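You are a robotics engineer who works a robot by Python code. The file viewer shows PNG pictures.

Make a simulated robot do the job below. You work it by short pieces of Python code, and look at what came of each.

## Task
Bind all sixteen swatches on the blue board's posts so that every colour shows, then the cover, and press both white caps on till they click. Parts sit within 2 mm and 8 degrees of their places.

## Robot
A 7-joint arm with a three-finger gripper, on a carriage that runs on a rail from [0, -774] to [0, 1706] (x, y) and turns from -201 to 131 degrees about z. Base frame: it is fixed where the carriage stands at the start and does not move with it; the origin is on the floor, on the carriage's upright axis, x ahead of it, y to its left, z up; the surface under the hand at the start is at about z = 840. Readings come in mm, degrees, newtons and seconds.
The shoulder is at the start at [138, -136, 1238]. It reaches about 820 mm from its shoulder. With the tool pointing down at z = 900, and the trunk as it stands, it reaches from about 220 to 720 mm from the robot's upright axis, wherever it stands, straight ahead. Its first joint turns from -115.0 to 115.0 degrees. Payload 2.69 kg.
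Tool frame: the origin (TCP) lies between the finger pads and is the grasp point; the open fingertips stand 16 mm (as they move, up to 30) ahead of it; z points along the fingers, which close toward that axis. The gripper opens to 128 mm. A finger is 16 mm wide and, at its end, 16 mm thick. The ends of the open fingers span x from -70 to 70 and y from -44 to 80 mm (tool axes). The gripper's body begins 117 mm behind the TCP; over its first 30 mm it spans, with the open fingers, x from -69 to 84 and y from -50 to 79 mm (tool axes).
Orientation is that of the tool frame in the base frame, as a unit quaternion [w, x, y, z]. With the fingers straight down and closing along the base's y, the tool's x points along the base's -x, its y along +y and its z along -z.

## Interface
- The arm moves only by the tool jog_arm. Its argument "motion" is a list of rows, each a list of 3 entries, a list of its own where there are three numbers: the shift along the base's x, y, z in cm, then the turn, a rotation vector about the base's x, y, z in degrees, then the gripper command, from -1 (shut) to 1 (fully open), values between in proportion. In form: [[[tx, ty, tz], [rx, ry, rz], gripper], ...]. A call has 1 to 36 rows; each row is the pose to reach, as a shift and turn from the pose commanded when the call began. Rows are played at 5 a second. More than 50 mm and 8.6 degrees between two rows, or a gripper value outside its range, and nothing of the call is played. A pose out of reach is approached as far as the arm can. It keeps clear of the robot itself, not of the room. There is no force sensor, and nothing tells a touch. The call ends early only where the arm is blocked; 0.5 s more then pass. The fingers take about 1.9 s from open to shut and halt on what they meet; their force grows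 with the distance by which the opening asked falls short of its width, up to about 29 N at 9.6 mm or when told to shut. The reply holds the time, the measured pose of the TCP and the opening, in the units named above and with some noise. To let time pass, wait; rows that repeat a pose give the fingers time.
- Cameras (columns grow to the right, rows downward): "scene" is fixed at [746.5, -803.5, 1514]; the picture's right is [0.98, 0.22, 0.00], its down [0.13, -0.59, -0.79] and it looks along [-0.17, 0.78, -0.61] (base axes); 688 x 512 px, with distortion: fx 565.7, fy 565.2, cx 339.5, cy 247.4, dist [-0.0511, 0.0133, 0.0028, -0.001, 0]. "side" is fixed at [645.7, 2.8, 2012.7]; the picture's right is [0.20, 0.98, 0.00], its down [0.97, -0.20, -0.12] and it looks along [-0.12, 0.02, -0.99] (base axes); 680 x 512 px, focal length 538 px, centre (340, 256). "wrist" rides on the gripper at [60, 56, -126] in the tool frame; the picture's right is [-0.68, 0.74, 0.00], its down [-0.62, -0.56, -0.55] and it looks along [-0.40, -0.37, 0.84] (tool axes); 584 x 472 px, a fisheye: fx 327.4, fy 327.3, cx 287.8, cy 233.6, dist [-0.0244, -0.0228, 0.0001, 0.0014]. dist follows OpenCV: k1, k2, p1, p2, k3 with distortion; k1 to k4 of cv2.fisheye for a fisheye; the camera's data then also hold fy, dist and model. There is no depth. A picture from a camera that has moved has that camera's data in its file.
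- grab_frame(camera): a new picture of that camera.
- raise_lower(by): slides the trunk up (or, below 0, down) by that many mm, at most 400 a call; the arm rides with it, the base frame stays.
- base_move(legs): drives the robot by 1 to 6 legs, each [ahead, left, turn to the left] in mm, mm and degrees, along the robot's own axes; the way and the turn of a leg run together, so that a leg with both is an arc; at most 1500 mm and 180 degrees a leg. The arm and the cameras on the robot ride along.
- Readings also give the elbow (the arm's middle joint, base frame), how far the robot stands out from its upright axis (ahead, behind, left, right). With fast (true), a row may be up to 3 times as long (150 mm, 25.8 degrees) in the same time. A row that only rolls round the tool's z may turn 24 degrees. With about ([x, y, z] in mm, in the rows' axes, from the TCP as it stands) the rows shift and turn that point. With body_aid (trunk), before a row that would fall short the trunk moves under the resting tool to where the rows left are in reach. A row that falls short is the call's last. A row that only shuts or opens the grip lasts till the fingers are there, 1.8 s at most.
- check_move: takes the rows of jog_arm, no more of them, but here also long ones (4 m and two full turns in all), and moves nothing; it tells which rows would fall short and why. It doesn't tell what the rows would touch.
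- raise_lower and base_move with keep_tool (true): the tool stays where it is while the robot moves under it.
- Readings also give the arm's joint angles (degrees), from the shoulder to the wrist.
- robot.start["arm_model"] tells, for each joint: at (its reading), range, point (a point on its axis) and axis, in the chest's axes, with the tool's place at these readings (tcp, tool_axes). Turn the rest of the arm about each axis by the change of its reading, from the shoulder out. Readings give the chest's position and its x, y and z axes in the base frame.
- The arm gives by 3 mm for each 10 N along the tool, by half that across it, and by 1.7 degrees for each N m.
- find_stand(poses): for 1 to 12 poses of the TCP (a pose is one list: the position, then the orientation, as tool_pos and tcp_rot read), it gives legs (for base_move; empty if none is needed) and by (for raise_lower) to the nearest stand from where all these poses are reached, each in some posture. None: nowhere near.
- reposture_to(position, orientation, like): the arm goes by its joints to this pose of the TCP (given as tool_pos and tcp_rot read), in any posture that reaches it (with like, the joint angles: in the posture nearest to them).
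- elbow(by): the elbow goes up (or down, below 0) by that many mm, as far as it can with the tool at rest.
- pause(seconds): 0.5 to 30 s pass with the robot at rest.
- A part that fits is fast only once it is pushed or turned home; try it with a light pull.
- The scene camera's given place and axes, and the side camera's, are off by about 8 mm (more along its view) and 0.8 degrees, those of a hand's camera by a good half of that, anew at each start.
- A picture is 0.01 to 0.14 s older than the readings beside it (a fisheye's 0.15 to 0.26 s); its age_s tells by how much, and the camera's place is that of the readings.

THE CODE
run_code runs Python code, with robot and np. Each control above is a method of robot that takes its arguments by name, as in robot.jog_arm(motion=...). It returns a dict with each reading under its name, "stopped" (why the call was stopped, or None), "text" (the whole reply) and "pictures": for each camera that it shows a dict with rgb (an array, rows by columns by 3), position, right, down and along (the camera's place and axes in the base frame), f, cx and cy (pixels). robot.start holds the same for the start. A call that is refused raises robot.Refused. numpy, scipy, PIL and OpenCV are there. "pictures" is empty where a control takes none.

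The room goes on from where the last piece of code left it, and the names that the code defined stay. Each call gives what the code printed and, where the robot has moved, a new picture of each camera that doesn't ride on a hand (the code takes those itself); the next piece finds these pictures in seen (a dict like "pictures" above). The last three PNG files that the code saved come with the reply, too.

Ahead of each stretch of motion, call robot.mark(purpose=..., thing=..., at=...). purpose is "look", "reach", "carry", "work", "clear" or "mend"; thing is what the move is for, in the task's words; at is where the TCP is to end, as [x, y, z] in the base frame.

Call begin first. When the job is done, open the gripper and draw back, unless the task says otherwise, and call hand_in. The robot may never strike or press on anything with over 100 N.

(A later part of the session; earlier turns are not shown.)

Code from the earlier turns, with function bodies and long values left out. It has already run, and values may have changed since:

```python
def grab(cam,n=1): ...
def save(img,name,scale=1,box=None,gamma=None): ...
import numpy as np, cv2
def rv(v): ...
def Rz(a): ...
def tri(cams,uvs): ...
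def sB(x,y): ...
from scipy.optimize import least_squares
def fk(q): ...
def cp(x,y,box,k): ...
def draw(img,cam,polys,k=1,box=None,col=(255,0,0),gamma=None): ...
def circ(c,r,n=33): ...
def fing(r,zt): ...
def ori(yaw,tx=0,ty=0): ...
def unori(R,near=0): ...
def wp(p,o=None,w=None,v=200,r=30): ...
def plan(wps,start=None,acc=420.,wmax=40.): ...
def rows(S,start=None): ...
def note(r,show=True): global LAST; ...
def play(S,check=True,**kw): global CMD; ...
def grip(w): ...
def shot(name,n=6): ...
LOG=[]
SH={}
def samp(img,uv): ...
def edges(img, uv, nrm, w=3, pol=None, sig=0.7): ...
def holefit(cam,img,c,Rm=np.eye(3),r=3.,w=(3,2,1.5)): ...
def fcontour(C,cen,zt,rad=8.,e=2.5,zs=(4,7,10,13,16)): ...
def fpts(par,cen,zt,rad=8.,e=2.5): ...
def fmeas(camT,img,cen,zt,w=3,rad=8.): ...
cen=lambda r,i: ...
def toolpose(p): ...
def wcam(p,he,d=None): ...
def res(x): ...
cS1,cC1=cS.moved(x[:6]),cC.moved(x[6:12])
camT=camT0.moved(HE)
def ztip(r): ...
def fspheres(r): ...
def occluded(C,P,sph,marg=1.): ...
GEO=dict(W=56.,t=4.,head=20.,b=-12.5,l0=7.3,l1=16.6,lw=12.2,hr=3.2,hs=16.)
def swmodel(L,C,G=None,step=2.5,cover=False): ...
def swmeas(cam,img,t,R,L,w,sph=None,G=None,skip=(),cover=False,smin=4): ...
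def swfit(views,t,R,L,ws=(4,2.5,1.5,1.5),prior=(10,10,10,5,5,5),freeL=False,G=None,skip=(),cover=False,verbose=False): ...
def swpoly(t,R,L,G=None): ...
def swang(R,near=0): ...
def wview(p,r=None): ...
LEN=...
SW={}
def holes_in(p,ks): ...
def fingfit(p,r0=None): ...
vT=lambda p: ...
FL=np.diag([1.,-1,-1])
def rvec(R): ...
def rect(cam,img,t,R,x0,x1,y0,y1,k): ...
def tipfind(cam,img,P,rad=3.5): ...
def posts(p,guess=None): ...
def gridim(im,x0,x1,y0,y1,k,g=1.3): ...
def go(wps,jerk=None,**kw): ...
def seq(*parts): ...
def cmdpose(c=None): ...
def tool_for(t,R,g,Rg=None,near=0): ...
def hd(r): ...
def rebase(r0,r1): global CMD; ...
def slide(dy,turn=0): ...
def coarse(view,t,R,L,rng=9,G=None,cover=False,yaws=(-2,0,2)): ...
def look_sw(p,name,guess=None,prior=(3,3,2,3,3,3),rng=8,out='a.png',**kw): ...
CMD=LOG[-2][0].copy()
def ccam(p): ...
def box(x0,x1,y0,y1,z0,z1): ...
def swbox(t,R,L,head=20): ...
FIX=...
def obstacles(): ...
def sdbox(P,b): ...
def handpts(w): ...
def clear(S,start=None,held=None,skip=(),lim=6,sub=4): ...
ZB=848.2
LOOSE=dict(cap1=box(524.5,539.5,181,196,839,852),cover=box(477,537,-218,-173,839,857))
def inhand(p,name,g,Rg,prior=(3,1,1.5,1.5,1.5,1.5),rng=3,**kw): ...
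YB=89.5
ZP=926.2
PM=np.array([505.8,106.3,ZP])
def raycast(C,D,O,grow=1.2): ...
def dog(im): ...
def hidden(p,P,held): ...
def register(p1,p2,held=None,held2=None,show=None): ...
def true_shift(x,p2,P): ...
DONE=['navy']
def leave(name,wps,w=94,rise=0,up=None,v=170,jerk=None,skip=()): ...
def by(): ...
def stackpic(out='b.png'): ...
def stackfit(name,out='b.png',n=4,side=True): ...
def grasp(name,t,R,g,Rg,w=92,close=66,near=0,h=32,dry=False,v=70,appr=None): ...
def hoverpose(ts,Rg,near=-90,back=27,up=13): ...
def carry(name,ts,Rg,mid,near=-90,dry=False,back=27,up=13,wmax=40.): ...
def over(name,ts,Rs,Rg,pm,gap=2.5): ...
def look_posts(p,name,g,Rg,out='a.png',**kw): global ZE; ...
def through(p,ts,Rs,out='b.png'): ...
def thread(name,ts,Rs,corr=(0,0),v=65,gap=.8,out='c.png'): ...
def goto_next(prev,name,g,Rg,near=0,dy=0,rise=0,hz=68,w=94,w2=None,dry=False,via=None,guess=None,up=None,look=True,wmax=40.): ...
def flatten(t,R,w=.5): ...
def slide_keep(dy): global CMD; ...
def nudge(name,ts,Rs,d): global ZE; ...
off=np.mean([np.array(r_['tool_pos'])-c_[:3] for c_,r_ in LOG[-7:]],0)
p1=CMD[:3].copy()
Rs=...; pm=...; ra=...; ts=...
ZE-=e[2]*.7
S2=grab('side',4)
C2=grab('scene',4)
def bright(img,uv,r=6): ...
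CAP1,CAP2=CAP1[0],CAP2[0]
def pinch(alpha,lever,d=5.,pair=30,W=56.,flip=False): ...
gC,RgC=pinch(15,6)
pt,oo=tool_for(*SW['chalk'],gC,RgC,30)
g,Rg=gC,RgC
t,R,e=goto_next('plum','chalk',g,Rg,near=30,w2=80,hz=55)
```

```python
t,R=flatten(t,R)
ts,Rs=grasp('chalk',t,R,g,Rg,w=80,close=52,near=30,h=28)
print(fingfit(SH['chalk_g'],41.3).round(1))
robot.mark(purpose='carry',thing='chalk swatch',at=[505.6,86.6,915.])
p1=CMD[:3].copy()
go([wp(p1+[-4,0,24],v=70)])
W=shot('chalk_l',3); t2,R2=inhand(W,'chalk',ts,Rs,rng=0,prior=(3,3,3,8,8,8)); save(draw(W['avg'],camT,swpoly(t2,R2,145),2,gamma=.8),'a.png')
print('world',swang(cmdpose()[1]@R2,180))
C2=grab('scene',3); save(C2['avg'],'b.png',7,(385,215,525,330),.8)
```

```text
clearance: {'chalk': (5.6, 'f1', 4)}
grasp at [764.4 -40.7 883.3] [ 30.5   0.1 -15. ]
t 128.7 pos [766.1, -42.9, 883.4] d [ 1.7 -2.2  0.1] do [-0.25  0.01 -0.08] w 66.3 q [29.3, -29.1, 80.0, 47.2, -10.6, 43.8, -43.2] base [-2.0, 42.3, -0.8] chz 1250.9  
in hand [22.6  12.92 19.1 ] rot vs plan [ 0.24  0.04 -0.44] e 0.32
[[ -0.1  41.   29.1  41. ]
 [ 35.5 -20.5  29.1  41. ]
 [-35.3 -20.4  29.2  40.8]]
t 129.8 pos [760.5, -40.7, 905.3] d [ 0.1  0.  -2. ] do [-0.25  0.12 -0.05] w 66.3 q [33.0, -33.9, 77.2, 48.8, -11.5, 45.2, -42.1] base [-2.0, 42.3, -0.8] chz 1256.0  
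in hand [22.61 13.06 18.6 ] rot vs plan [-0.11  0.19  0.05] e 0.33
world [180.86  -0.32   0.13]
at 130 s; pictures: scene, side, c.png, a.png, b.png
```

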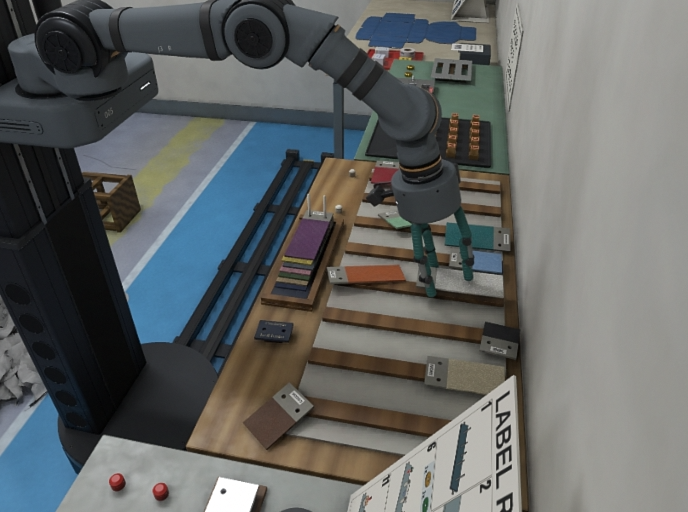

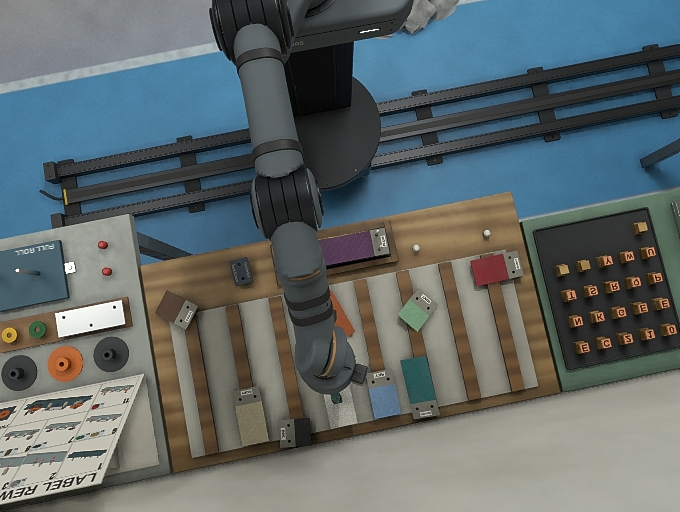

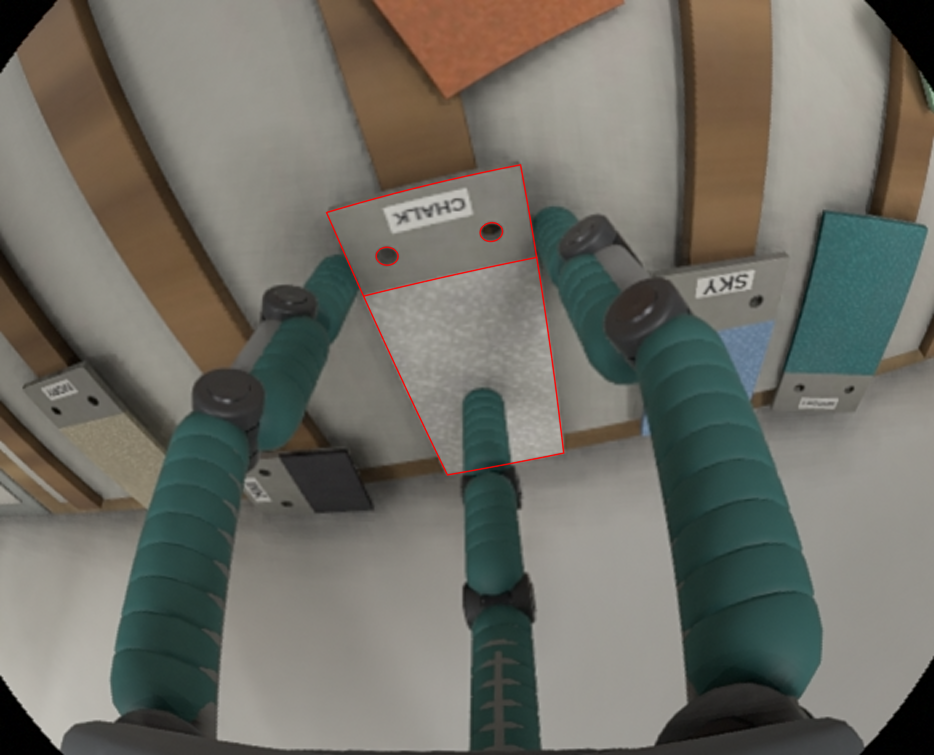

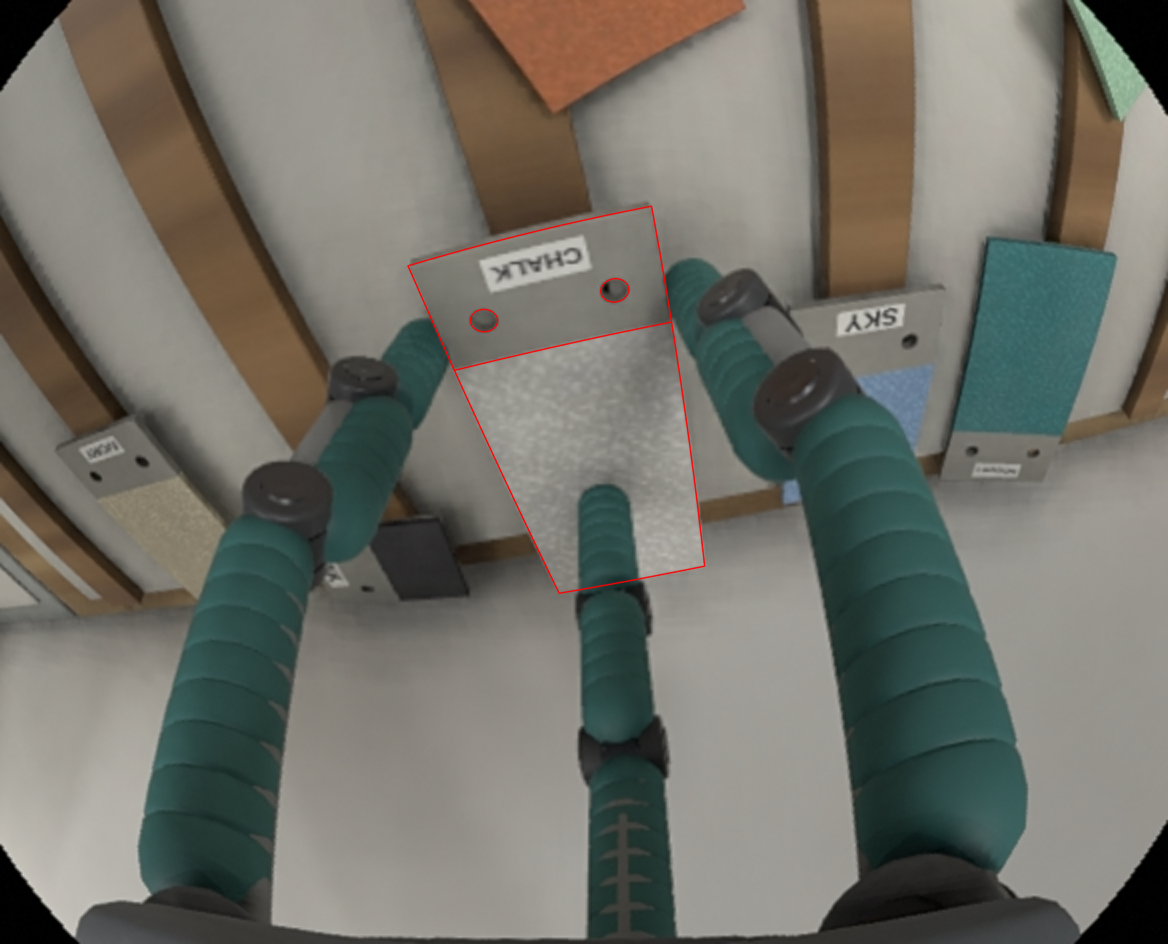

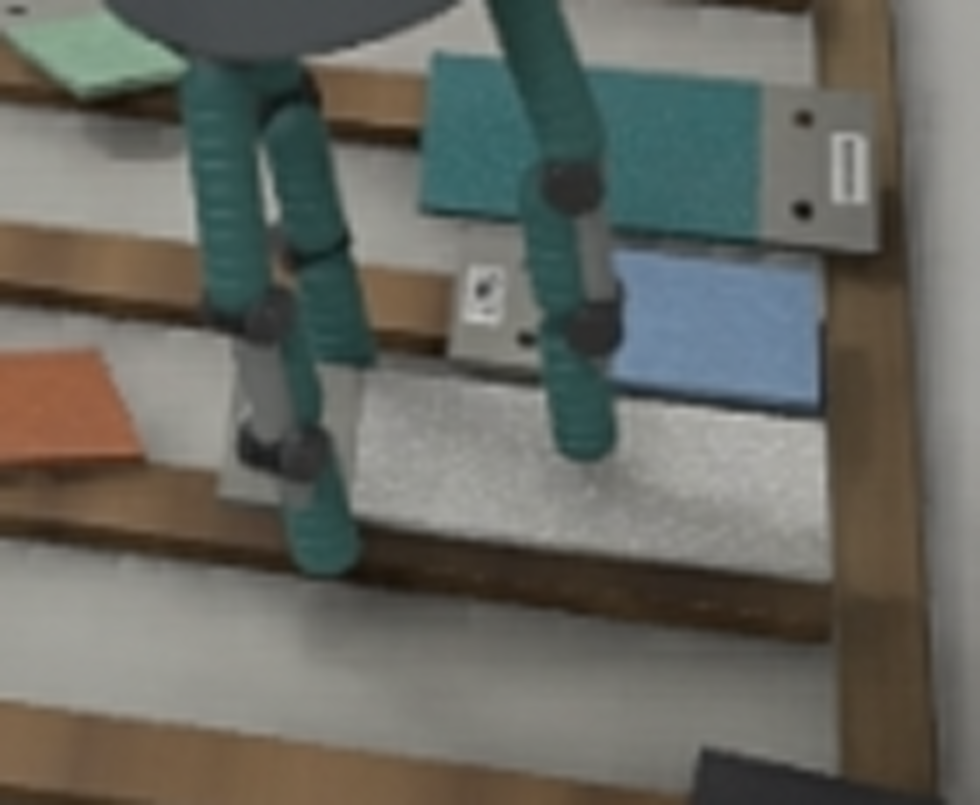

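```python
src=open('vis3.py').read()
src=src.replace("line([x1,-h,0],[x1,h,0],[1,0,0],0,'head',2)","zz=-t if C[0]>x1+10 else 0; line([x1,-h,zz],[x1,h,zz],[1,0,0],0,'head',2)")
open('vis3.py','w').write(src); G_=dict(GEO); exec(src); GEO.update(G_)
ts,Rs=inhand(W,'chalk',t2,R2,rng=0,verbose=True); p1=CMD[:3].copy()
Rg=Rz(-.4)@Rg
ts,Rs,pm,ra=carry('chalk',ts,Rg,lambda ph,oh:[wp(p1+[-35,0,45],v=150,r=50),wp(ph+[14,-42,4],oh+[7,0,0],v=220,r=35)],near=-60,up=17,back=20)
```

```text
{'b': (35, -0.5), 'g0': (7, -0.18), 'g1': (12, 0.02), 'h0': (20, 0.08), 'h1': (20, -0.0), 'head': (23, 0.57), 'l0': (4, 0.52), 'l1': (4, -0.03), 'l2': (14, -0.08), 'l3': (14, 0.41), 's0': (41, -0.21), 's1': (43, -0.23), 'tail': (7, 0.03)}
in hand [22.39 12.9  19.03] rot vs plan [ 0.28  0.08 -0.1 ] e 0.41
clearance: {}
17 rows
t 133.9 pos [504.5, 65.2, 967.1] d [-1.  -1.1 -1.2] do [-0.35 -0.14  0.02] w 66.3 q [50.0, -82.7, 50.8, 93.9, -31.9, 52.4, 93.3] base [-2.0, 42.3, -0.8] chz 1253.6  
in hand [22.34 12.72 19.39] rot vs plan [ 0.6   0.18 -0.12] e 0.36
posts [505.82 109.31 928.02] z by reading/spacing 928.0 926.6 B-pred [-0.31 -0.26] False r 1.86 2.28 | holes [505.67  86.08 942.89] [89.46 -0.14  0.62]
at 134 s; pictures: scene, side, a.png
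```

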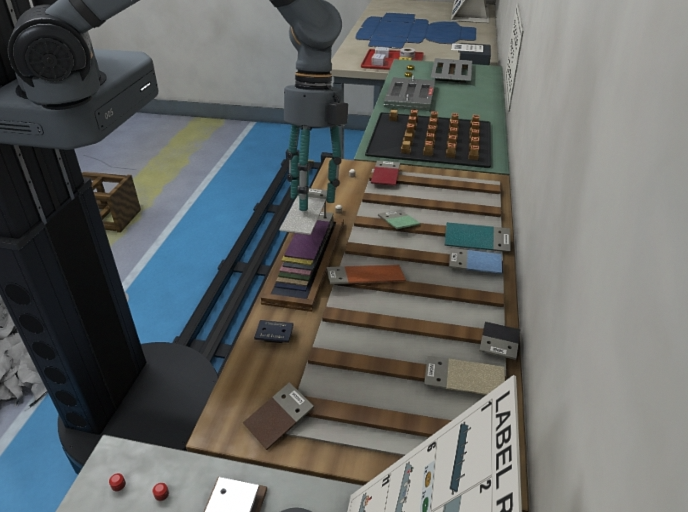

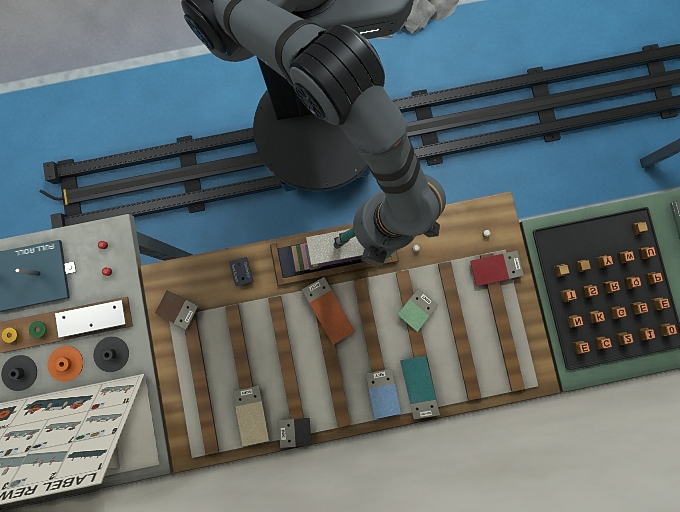

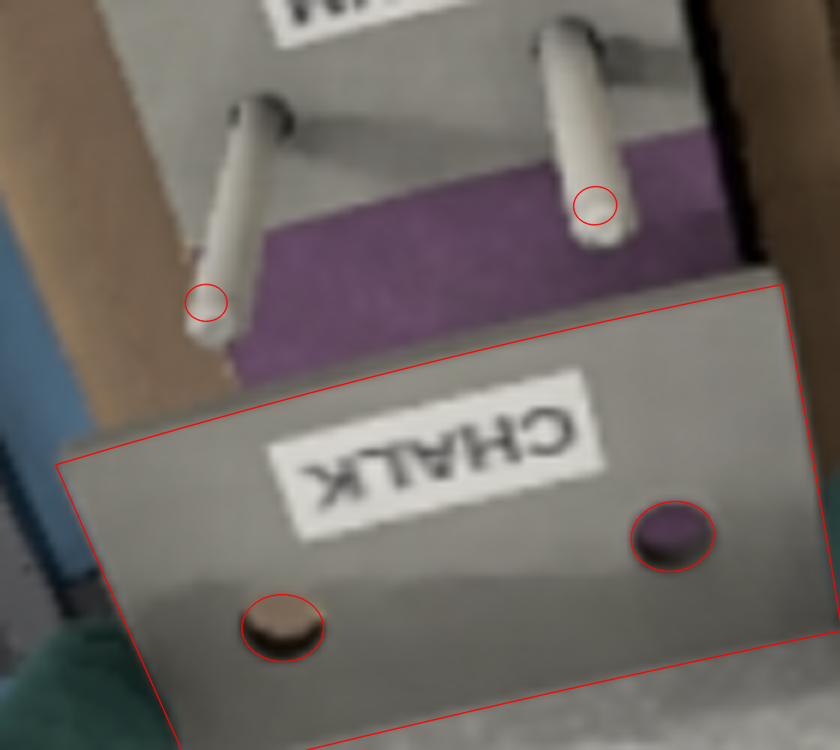

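```python
vis4='''
def capsule_pts(C,c,rad=2.5,dz=(1,3,5,7,9,12,15,18)):
    # c: centre of the dome; returns outline points, outward normals, tangents
    d=(c-C)/np.linalg.norm(c-C); ez=np.array([0,0,1.]); s=np.cross(d,ez); s/=np.linalg.norm(s); u=np.cross(s,d); P=[];N=[];T=[]
    for a in np.radians(np.arange(-80,81,16)):
        n=np.cos(a)*u+np.sin(a)*s; P.append(rad*n);N.append(n);T.append(-np.sin(a)*u+np.cos(a)*s)
    for sg in(-1,1):
        for z in dz: P.append(sg*rad*s-ez*z);N.append(sg*s);T.append(ez)
    return np.array(P),np.array(N),np.array(T)
def postfit(p,pm0,held=None,zsd=1.5,zr=None,show=None,yaw=None):
    c=ccam(p); img=p['avg']; x0=np.r_[pm0[0],pm0[1],pm0[2],2.5,YB if yaw is None else yaw]; x=x0.copy()
    if zr is not None: x0[2]=zr
    cs=lambda x,s:np.r_[x[:2],x[2]-2.5]+s*16*Rz(x[4])[:,1]
    dz=[z for z in (1,3,5,7,9,12,15,18) if z<ZP-ZB-4*len(DONE)-5]
    for w in (4,3,2,1.5):
        M=[]
        for s in(1,-1):
            P,N,T=capsule_pts(c.pos,cs(x,s),1.,dz); rad=np.where(np.arange(len(P))[:,None]<11,P,N); base=P-rad; Pw=cs(x,s)+base+rad*x[3]
            uv=c.proj(Pw); tg=c.proj(Pw+.01*T)-uv; m=np.stack([tg[:,1],-tg[:,0]],1); m/=np.linalg.norm(m,axis=1,keepdims=True); m*=np.sign((m*(c.proj(Pw+.01*N)-uv)).sum(1))[:,None]
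            off,st=edges(img,uv,m,w); ok=st>7
            if held is not None:
                t,R=cmdpose(p['cmd']); d=(Pw-t)@R-camT.pos; L=np.linalg.norm(d,axis=1); ok&=~(raycast(camT.pos,d/L[:,None],{'h':swbox(*held)},1.5)[0]<L)
            M.append((s,base[ok],rad[ok],(uv+off[:,None]*m)[ok],m[ok]))
        f=lambda x:np.concatenate([((c.proj(cs(x,s)+b+r*x[3])-q)*m).sum(1)/.35 for s,b,r,q,m in M]+[(x-x0)/np.array([5,5,zsd,.1,.4])])
        o=least_squares(f,x,loss='cauchy',f_scale=1.5 if w<3 else 4); x=o.x
    sd=np.sqrt(np.diag(np.linalg.inv(o.jac.T@o.jac))); print('postfit',x.round(2),'sd',sd.round(2),'n',[len(m[1]) for m in M],'e',round(np.median(np.abs(o.fun[:-5]))*.35*1.48,2))
    if show:
        pol=[]
        for s in (1,-1):
            P,N,T=capsule_pts(c.pos,cs(x,s),2.5,dz); n=len(dz); pol.append(cs(x,s)+np.vstack([P[11:11+n][::-1],P[:11],P[11+n:]]))
        m=c.proj(x[:3]).astype(int); save(draw(img,c,pol,8,(max(m[0]-60,0),max(m[1]-50,0),m[0]+60,m[1]+45),gamma=.8),show)
    return x[:3],x[4]
def holepair(p,ts,Rs,hr=3.3):
    x=np.r_[0,0,0,0,hr,hr]; a=np.linspace(0,2*np.pi,28,endpoint=False); D=np.stack([np.cos(a),np.sin(a),0*a],1); Tn=np.stack([-D[:,1],D[:,0],0*a],1)
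    pts=lambda x,j:ts+x[:3]+((np.array([0,(2*j-1)*16,0])+x[4+j]*D)@Rz(x[3]).T)@Rs.T
    for w in (2,1.2,1.2):
        M=[]
        for j in(0,1):
            P=pts(x,j); uv=camT.proj(P); tg=camT.proj(P+.01*Tn@Rs.T)-uv; m=np.stack([tg[:,1],-tg[:,0]],1); m/=np.linalg.norm(m,axis=1,keepdims=True); off,s=edges(p['avg'],uv,m,w); M.append((uv+off[:,None]*m,m,s>4))
        f=lambda x:np.concatenate([((camT.proj(pts(x,j))-q)*m).sum(1)[ok]/.25 for j,(q,m,ok) in enumerate(M)]+[x[:3]/3,[x[3]/2],(x[4:]-hr)/.15])
        x=least_squares(f,x,loss='cauchy',f_scale=1.5).x
    return ts+x[:3],x[3:].round(2)
'''
open('vis4.py','w').write(vis4); exec(vis4)
W=SH['chalk_p']
pm,py=postfit(W,PM+[0,0,1.5],(ts,Rs,145),zr=928,show='a.png')
for n in ['chalk_g','chalk_l','chalk_p']: print(n,holepair(SH[n],ts,Rs))
for sk in [('s0','s1','tail','b','head'),('s0','s1','b'),()]: inhand(W,'chalk',ts,Rs,rng=0,skip=sk)
# cross-check the outline fit on earlier hovers
D0=list(DONE)
for n,k,pm0 in [('moss_p',2,[507.43,109.57,929.41]),('lemon_p',5,[505.86,110.85,929.47]),('plum_p',6,[505.64,106.67,928.22])]:
    DONE=D0[:k]; print(n,pm0); postfit(SH[n],np.array(pm0))
DONE=D0
```

```text
postfit [506.11 107.52 929.11   2.56  90.7 ] sd [0.05 0.15 0.4  0.04 0.29] n [26, 25] e 0.22
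chalk_g (array([22.66512975, 12.99863849, 18.8024972 ]), array([-0.38,  3.19,  3.28]))
chalk_l (array([22.60240215, 13.03763846, 18.66011888]), array([-0.45,  3.26,  3.35]))
chalk_p (array([22.4109862 , 12.77497286, 19.4581645 ]), array([-0.39,  3.27,  3.41]))
in hand [22.34 12.66 19.71] rot vs plan [-0.63  0.79  0.17] e 0.17
in hand [22.2  12.56 19.91] rot vs plan [-0.08 -0.04  0.08] e 0.25
in hand [22.34 12.72 19.39] rot vs plan [ 0.01  0.   -0.  ] e 0.36
moss_p [507.43, 109.57, 929.41]
postfit [508.92 109.88 932.97   2.62  93.1 ] sd [0.28 0.06 0.92 0.04 0.17] n [26, 21] e 0.34
lemon_p [505.86, 110.85, 929.47]
postfit [506.23 110.7  929.88   2.59  90.03] sd [0.21 0.11 0.73 0.05 0.21] n [24, 19] e 0.2
plum_p [505.64, 106.67, 928.22]
postfit [505.22 107.55 926.99   2.21  90.56] sd [0.18 0.23 0.77 0.07 0.28] n [22, 23] e 0.44
at 134 s; pictures: a.png
```

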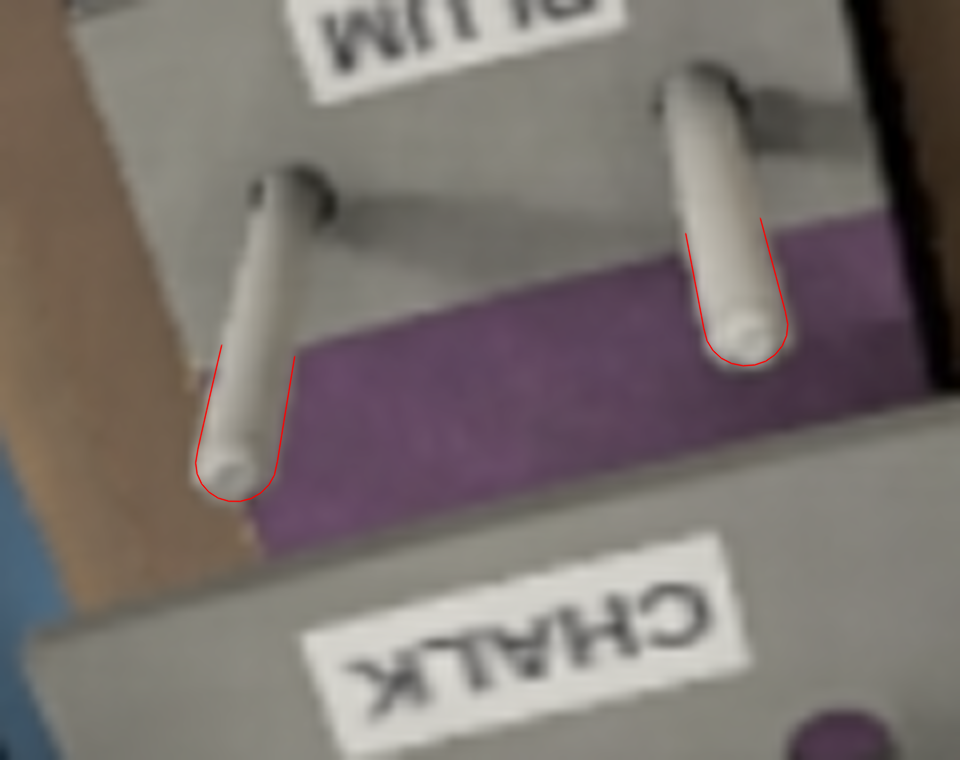

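```python
ZE=pm[2]; ts=np.array([22.35,12.72,19.5]); YB0=YB; YB=90.0; print(rvec(Rs@Rg.T))
Rg=Rz(-.15)@Rg
def over(name,ts,Rs,Rg,pm,gap=2.5,thr=True):
    pv,ov=tool_for(pm+[0,0,4+gap],Rz(YB),ts,Rg,CMD[3]); d=pv-CMD[:3]; print('step',d.round(1))
    go([wp(pv+[0,-4,3],ov,v=70,r=6),wp(pv,v=40)],jerk=250)
    W=shot(name+'_v',6); x,n=register(SH[name+'_p'],W,(ts,Rs,LEN[name])); e=true_shift(x,W,PM); print('hand off by',e.round(2),'turn',x[3:].round(2),n)
    if thr: through(W,ts,Rs)
    else:
        c=ccam(W).moved(x); t,R=cmdpose(); h=t+R@ts+e; m=c.proj(h).astype(int); pol=[]
        for s in(1,-1):
            a=h+R@Rs@[0,16*s,0]; sd=np.cross(a-c.pos,[0,0,1]); sd*=2.5/np.linalg.norm(sd); zb=ZB+4*len(DONE)+ZE-ZP-1
            pol+=[np.linspace(a+k*sd,np.r_[a[:2],zb]+k*sd,10) for k in(1,-1)]+[circ(np.r_[a[:2],zb],2.5)]
        save(draw(W['avg'],c,pol,7,(max(m[0]-70,0),max(m[1]-90,0),m[0]+70,m[1]+25),gamma=.8),'b.png')
    return e
e=over('chalk',ts,Rs,Rg,pm,thr=False)
```

```text
[ 0.60101977  0.1790374  -0.11915263]
step [ 0.6 21.5 -7.2]
t 135.0 pos [505.5, 88.2, 961.6] d [-0.5  0.5  0.5] do [-0.19  0.02 -0.55] w 66.3 q [47.5, -83.0, 52.5, 92.2, -31.8, 52.6, 95.4] base [-2.0, 42.3, -0.8] chz 1253.6  
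hand off by [0.58 1.   1.03] turn [-0.56 -0.43 -0.1 ] 12515
at 135 s; pictures: scene, side, b.png
```

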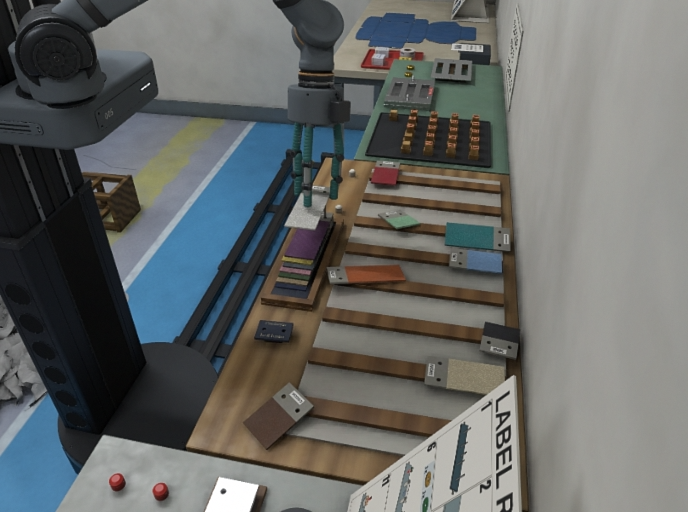

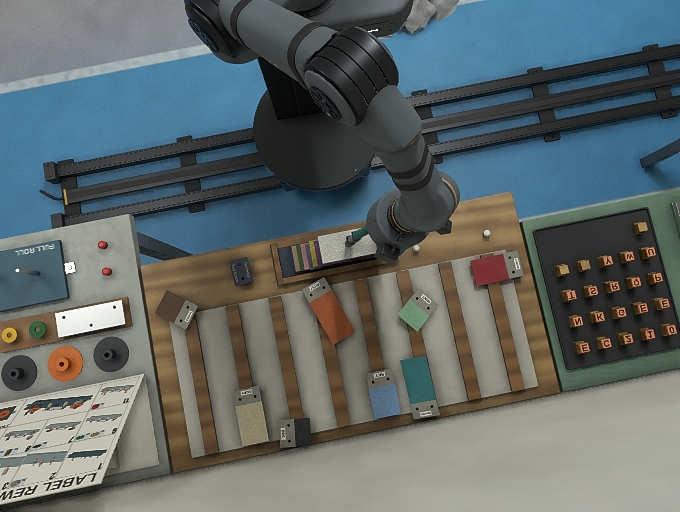

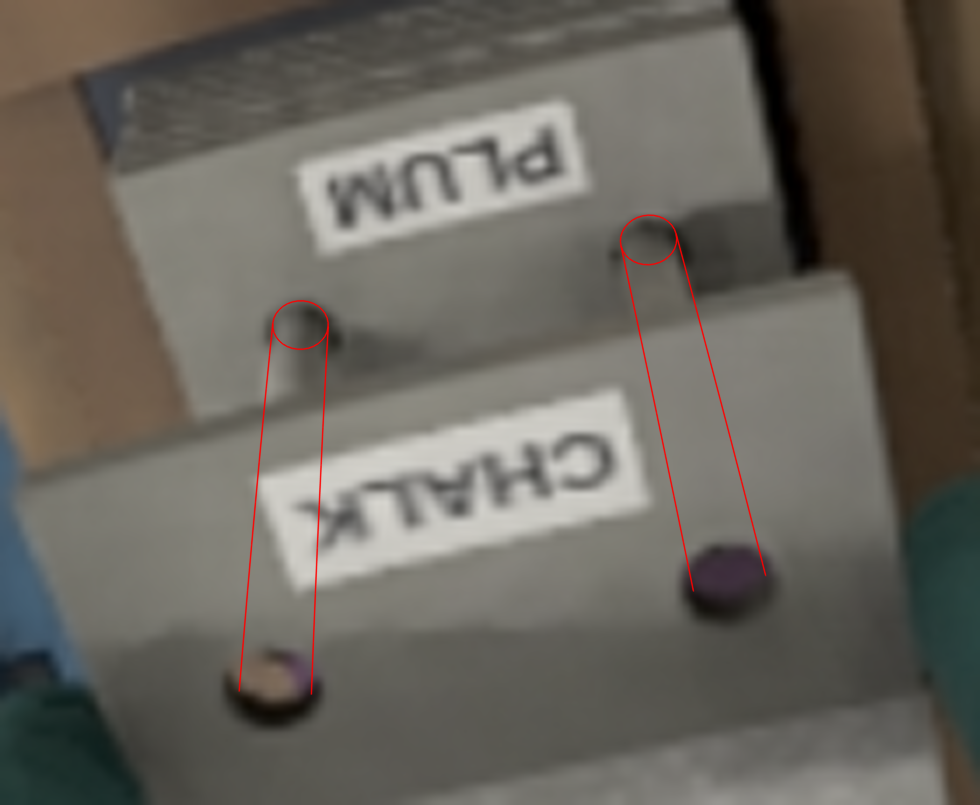

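```python
ZE-=e[2]*.7
sl=thread('chalk',ts,Rs,(-.5,-1.0),v=55)
```

```text
t 136.7 pos [504.4, 87.4, 914.0] d [-1.1  0.7  0.7] do [-0.03 -0.02 -0.41] w 66.3 q [49.4, -84.8, 60.2, 88.7, -31.9, 47.9, 98.6] base [-2.0, 42.3, -0.8] chz 1253.4  
in hand [22.3  12.86 19.12] rot vs plan [ 0.46  0.23 -0.19] e 0.35
slip [-0.1  0.1 -0.4]
at 137 s; pictures: scene, side, c.png
```

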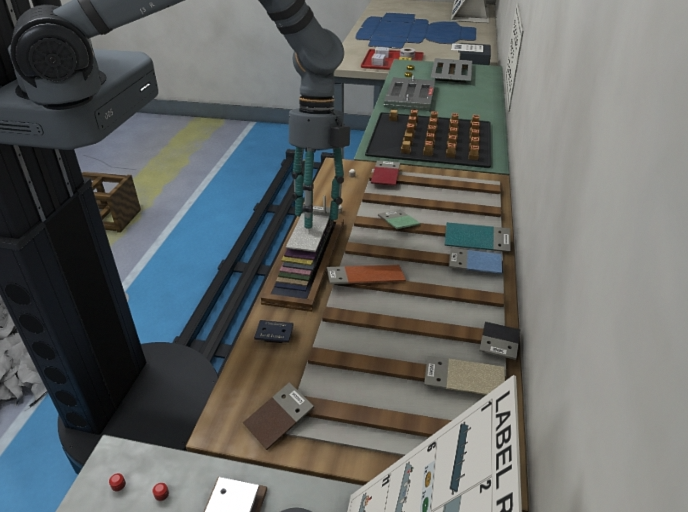

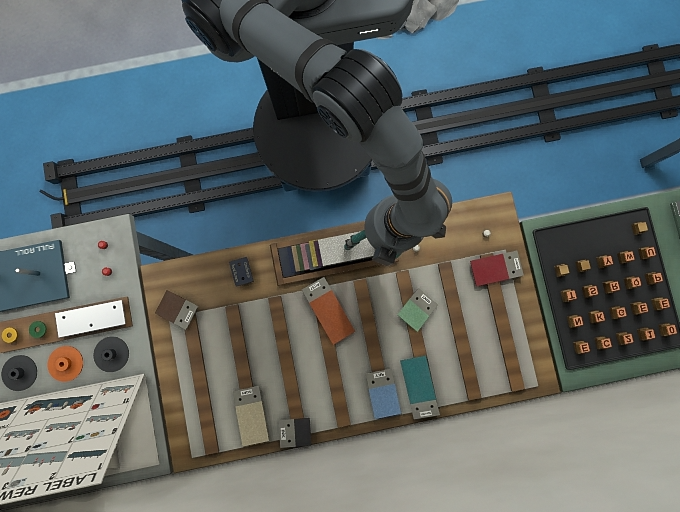

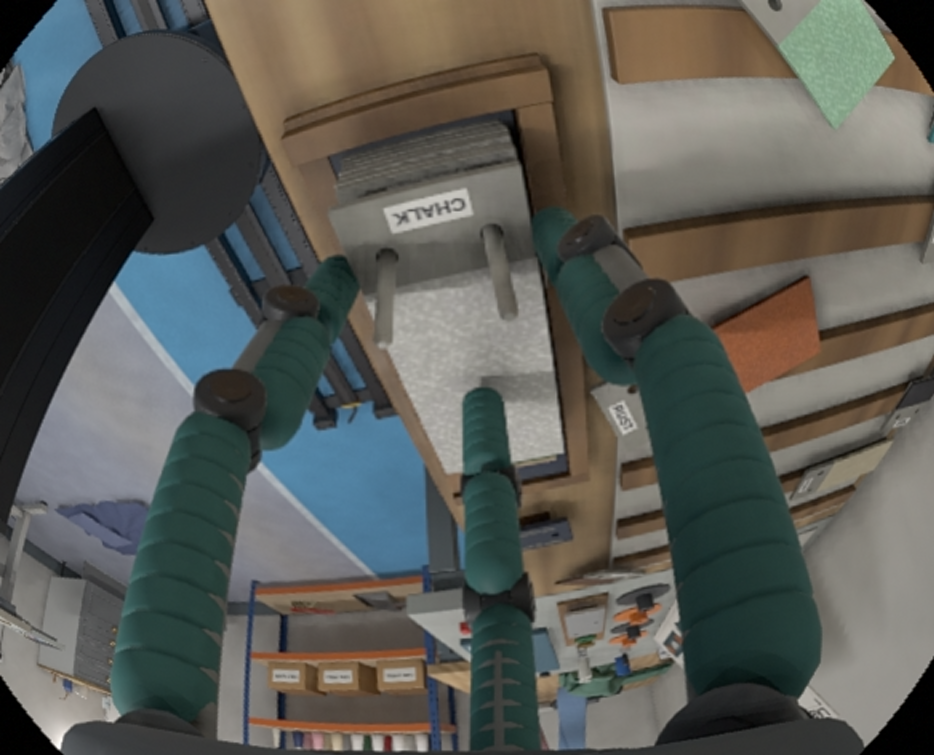

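```python
def lowc(t,R,L): return [ (t+R@np.array(P)).round(1).tolist() for P in [[20,28,-4],[20,-28,-4],[20-L,28,-4],[20-L,-28,-4]]]
for n,shots in [('rust',['navy_h','rose_h','rose_g']),('mint',['sand_h','rose_h','sand_g']),('lagoon',['chalk_h','chalk_g']),('sky',['chalk_h','rose_h']),('ink',['chalk_h','moss_h']),('cocoa',['moss_h','lemon_h'])]:
    for s_ in shots:
        t_,R_,e_=look_sw(SH[s_],n,out=None,rng=5,prior=(3,3,2,5,5,3)); print('    ',s_,[c[2] for c in lowc(t_,R_,LEN[n])])
FIX['mat']=box(574,872,-368,380,830,843.5)
```

```text
rust seen [582.98 -42.26 858.31] [-160.92  -10.06   -0.49] moved [ 1.1 -1.6 -1.4] e 0.21
     navy_h [860.1, 850.7, 853.4, 844.0]
rust seen [585.07 -40.93 862.08] [-161.28   -9.09    0.57] moved [ 3.2 -0.3  2.4] e 0.34
     rose_h [863.4, 855.2, 855.3, 847.1]
rust seen [584.65 -38.9  862.29] [-160.97  -10.78   -0.61] moved [2.7 1.7 2.6] e 0.14
     rose_g [864.4, 854.3, 857.5, 847.5]
mint seen [652.63 175.11 854.29] [129.08 -13.4   -0.11] moved [-0.  -0.2 -0.6] e 0.3
     sand_h [850.8, 842.7, 864.4, 856.3]
mint seen [653.45 176.54 856.1 ] [129.22 -11.47  -0.11] moved [0.8 1.2 1.2] e 0.28
     rose_h [852.6, 845.6, 864.2, 857.2]
mint seen [652.88 175.81 854.41] [128.26 -11.5    1.29] moved [ 0.2  0.4 -0.5] e 0.19
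     sand_g [851.6, 843.7, 862.3, 854.4]
lagoon seen [863.89 131.04 857.72] [ 2.78 18.42  1.6 ] moved [-3.2 -0.9  0.9] e 0.2
     chalk_h [862.6, 844.8, 864.1, 846.3]
lagoon seen [864.04 132.78 858.65] [ 2.7  18.19  1.3 ] moved [-3.1  0.8  1.8] e 0.35
     chalk_g [863.5, 845.9, 864.4, 846.9]
sky seen [796.01  53.12 856.81] [181.81   1.31   1.1 ] moved [ 2.7 -0.3 -0.5] e 0.15
     chalk_h [852.5, 853.8, 850.8, 852.1]
sky seen [799.64  54.17 855.21] [178.48  -1.91   6.65] moved [ 6.3  0.8 -2.1] e 0.29
     rose_h [854.6, 852.5, 843.6, 841.6]
ink seen [ 862.   -155.02  859.59] [-96.78   0.91   0.77] moved [0.7 2.3 2.3] e 0.36
     chalk_h [854.9, 855.7, 855.8, 856.7]
ink seen [ 864.33 -152.86  856.65] [-96.95   0.69  -0.27] moved [ 3.   4.4 -0.6] e 0.26
     moss_h [852.5, 852.3, 853.3, 853.1]
cocoa seen [ 573.01 -330.42  855.85] [53.09 10.   -6.96] moved [ 0.4 -0.7 -2.1] e 0.18
     moss_h [856.4, 855.9, 838.4, 838.0]
cocoa seen [ 573.86 -329.43  856.77] [52.97 10.28 -7.34] moved [ 1.2  0.3 -1.2] e 0.2
     lemon_h [857.4, 857.1, 838.8, 838.5]
at 137 s; pictures: none, as the robot has not moved
```

```python
SW['rust']=(np.array([582.7,-41.2,860.1]),rv([-10.7,0,0])@Rz(-161))
g,Rg=pinch(13,8,d=4.8)
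t,R,e=goto_next('chalk','rust',g,Rg,near=49,w=80,hz=58,up=978,via=lambda ph,o:[wp([545,20,985],(CMD[3:6]+o)/2,v=220,r=60)])
stackfit('chalk',side=False)
```

```text
clearance: {}
20 rows; target [604.1 -29.1 884.6] [ 50.2  -6.3 -12.3]
t 137.6 pos [504.3, 86.5, 913.2] d [-1.2 -0.2 -0.1] do [-0.19 -0.12 -0.33] w 80.0 q [49.3, -84.8, 60.4, 88.7, -31.9, 47.8, 98.8] base [-2.0, 42.3, -0.8] chz 1253.4  
t 141.8 pos [591.9, -23.8, 940.3] d [ 0.2 -1.  -0.6] do [-0.38  0.14  0.21] w 80.0 q [51.2, -65.1, 52.2, 100.5, -33.8, 21.9, -15.9] base [-2.0, 42.3, -0.8] chz 1256.7  
rust seen [583.27 -40.84 859.64] [-160.91  -10.87   -0.34] moved [ 0.6  0.4 -0.5] e 0.3
chalk on stack [506.7 106.5 880.4] [89.68 -1.6  -0.  ] expected z 880.2 e 0.17
at 142 s; pictures: scene, side, a.png, b.png
```

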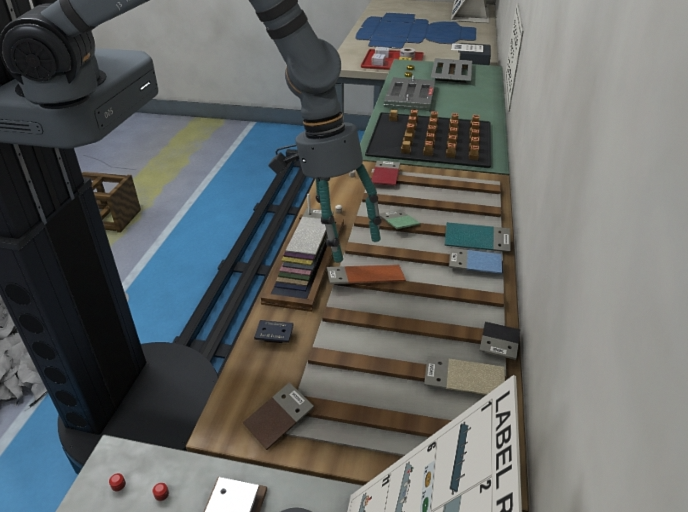

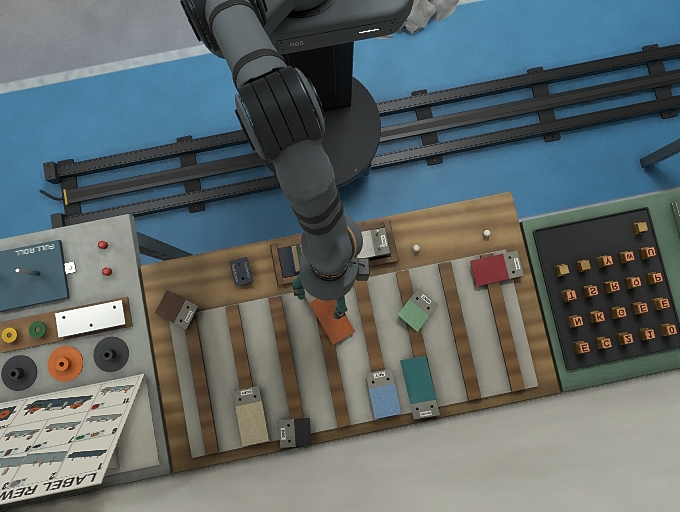

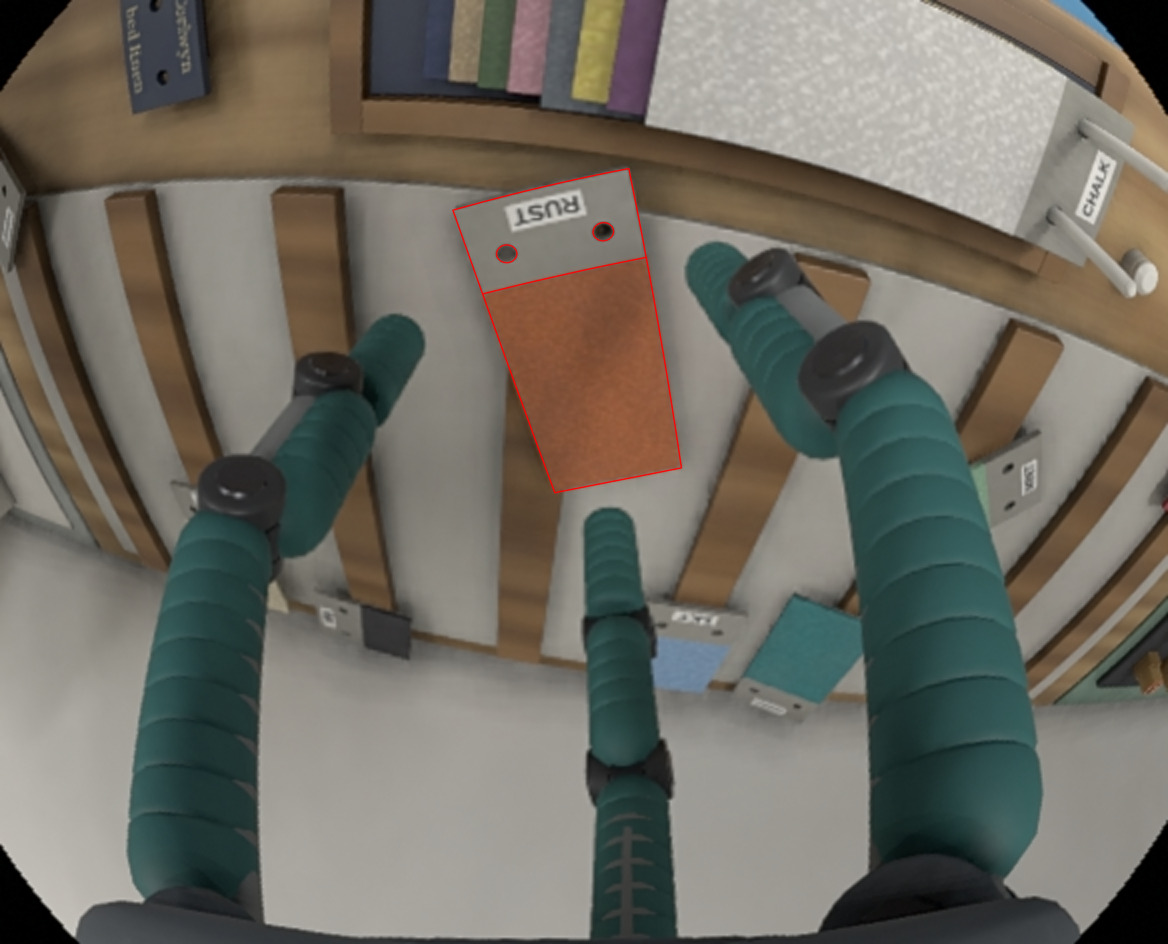

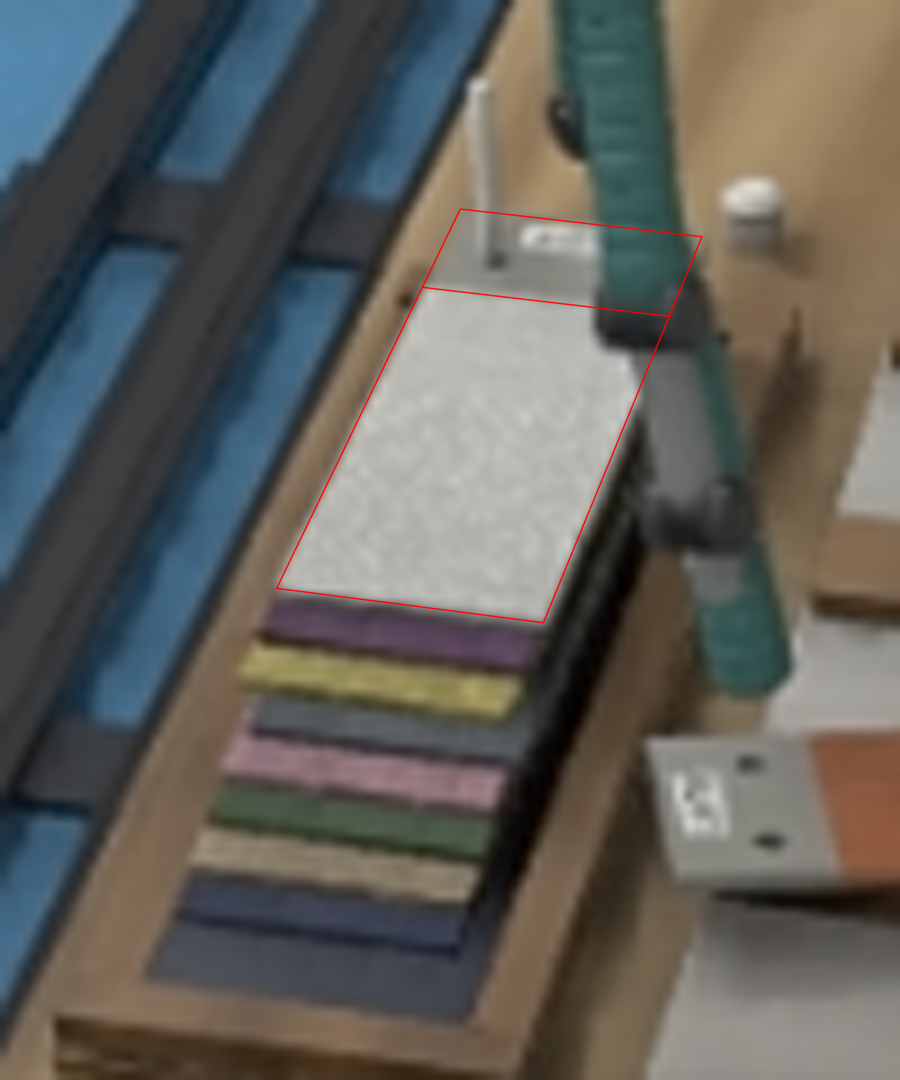

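```python
look_posts1=look_posts
def look_posts2(p,name,g,Rg,out='a.png',**kw):
    global ZE
    ts,Rs=inhand(p,name,g,Rg,**kw); th,hh=holepair(p,ts,Rs); print('by holes',th.round(2),hh); ts=(ts+th)/2
    zr=ZP+1.5-.7*(p['read']['tool_pos'][2]-p['cmd'][2]); t,R=cmdpose(p['cmd']); best=None
    d=np.array(p['read']['tool_pos'])-p['cmd'][:3]
    pm,py=postfit(p,np.r_[PM[:2]-.6*d[:2]+[0,.3],zr],(ts,Rs,LEN[name]),zr=zr,show=out); ZE=pm[2]
    print('z prior',round(zr,1),'| holes',(t+R@ts).round(2),swang(R@Rs,90))
    return ts,Rs,pm,py
look_posts=look_posts2
t=t+[0,0,.2]
ts,Rs=grasp('rust',t,R,g,Rg,w=80,close=52,near=49,h=28)
p1=CMD[:3].copy(); o1=CMD[3:6].copy()
ts,Rs,pm,py=carry('rust',ts,Rg,lambda ph,oh:[wp(p1+[-6,4,62],v=120,r=40),wp(ph+[22,-40,6],oh+[12,0,0],v=220,r=35)],near=-60,up=17,back=20)
```

```text
clearance: {'rust': (5.6, 'f2', 4), 'mat': (1.8, 'f1', 4), 'table': (5.6, 'f1', 4)}
grasp at [604.5 -28.6 884.4] [ 50.3  -6.5 -12.6]
t 144.0 pos [602.4, -27.0, 884.0] d [-2.1  1.6 -0.4] do [-0.34  0.46  0.48] w 66.3 q [51.8, -64.5, 62.8, 93.6, -37.9, 17.6, -10.4] base [-2.0, 42.3, -0.8] chz 1256.6  
in hand [21.61 12.5  21.38] rot vs plan [0.5  0.19 1.2 ] e 0.37
clearance: {}
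19 rows
t 148.1 pos [505.6, 67.5, 969.8] d [-0.2  0.7  0.2] do [-0.15  0.14  0.02] w 66.3 q [51.6, -83.4, 50.1, 93.8, -29.5, 51.3, 90.2] base [-2.0, 42.3, -0.8] chz 1253.0  
in hand [21.5  12.25 22.  ] rot vs plan [0.68 0.11 1.31] e 0.41
by holes [21.76 12.46 21.54] [0.14 3.45 3.36]
postfit [504.68 104.13 924.21   1.87  92.27] sd [0.05 0.21 0.5  0.05 0.32] n [19, 25] e 0.26
z prior 927.6 | holes [505.67  86.15 942.83] [88.57 -0.24  0.34]
at 148 s; pictures: scene, side, c.png, a.png
```

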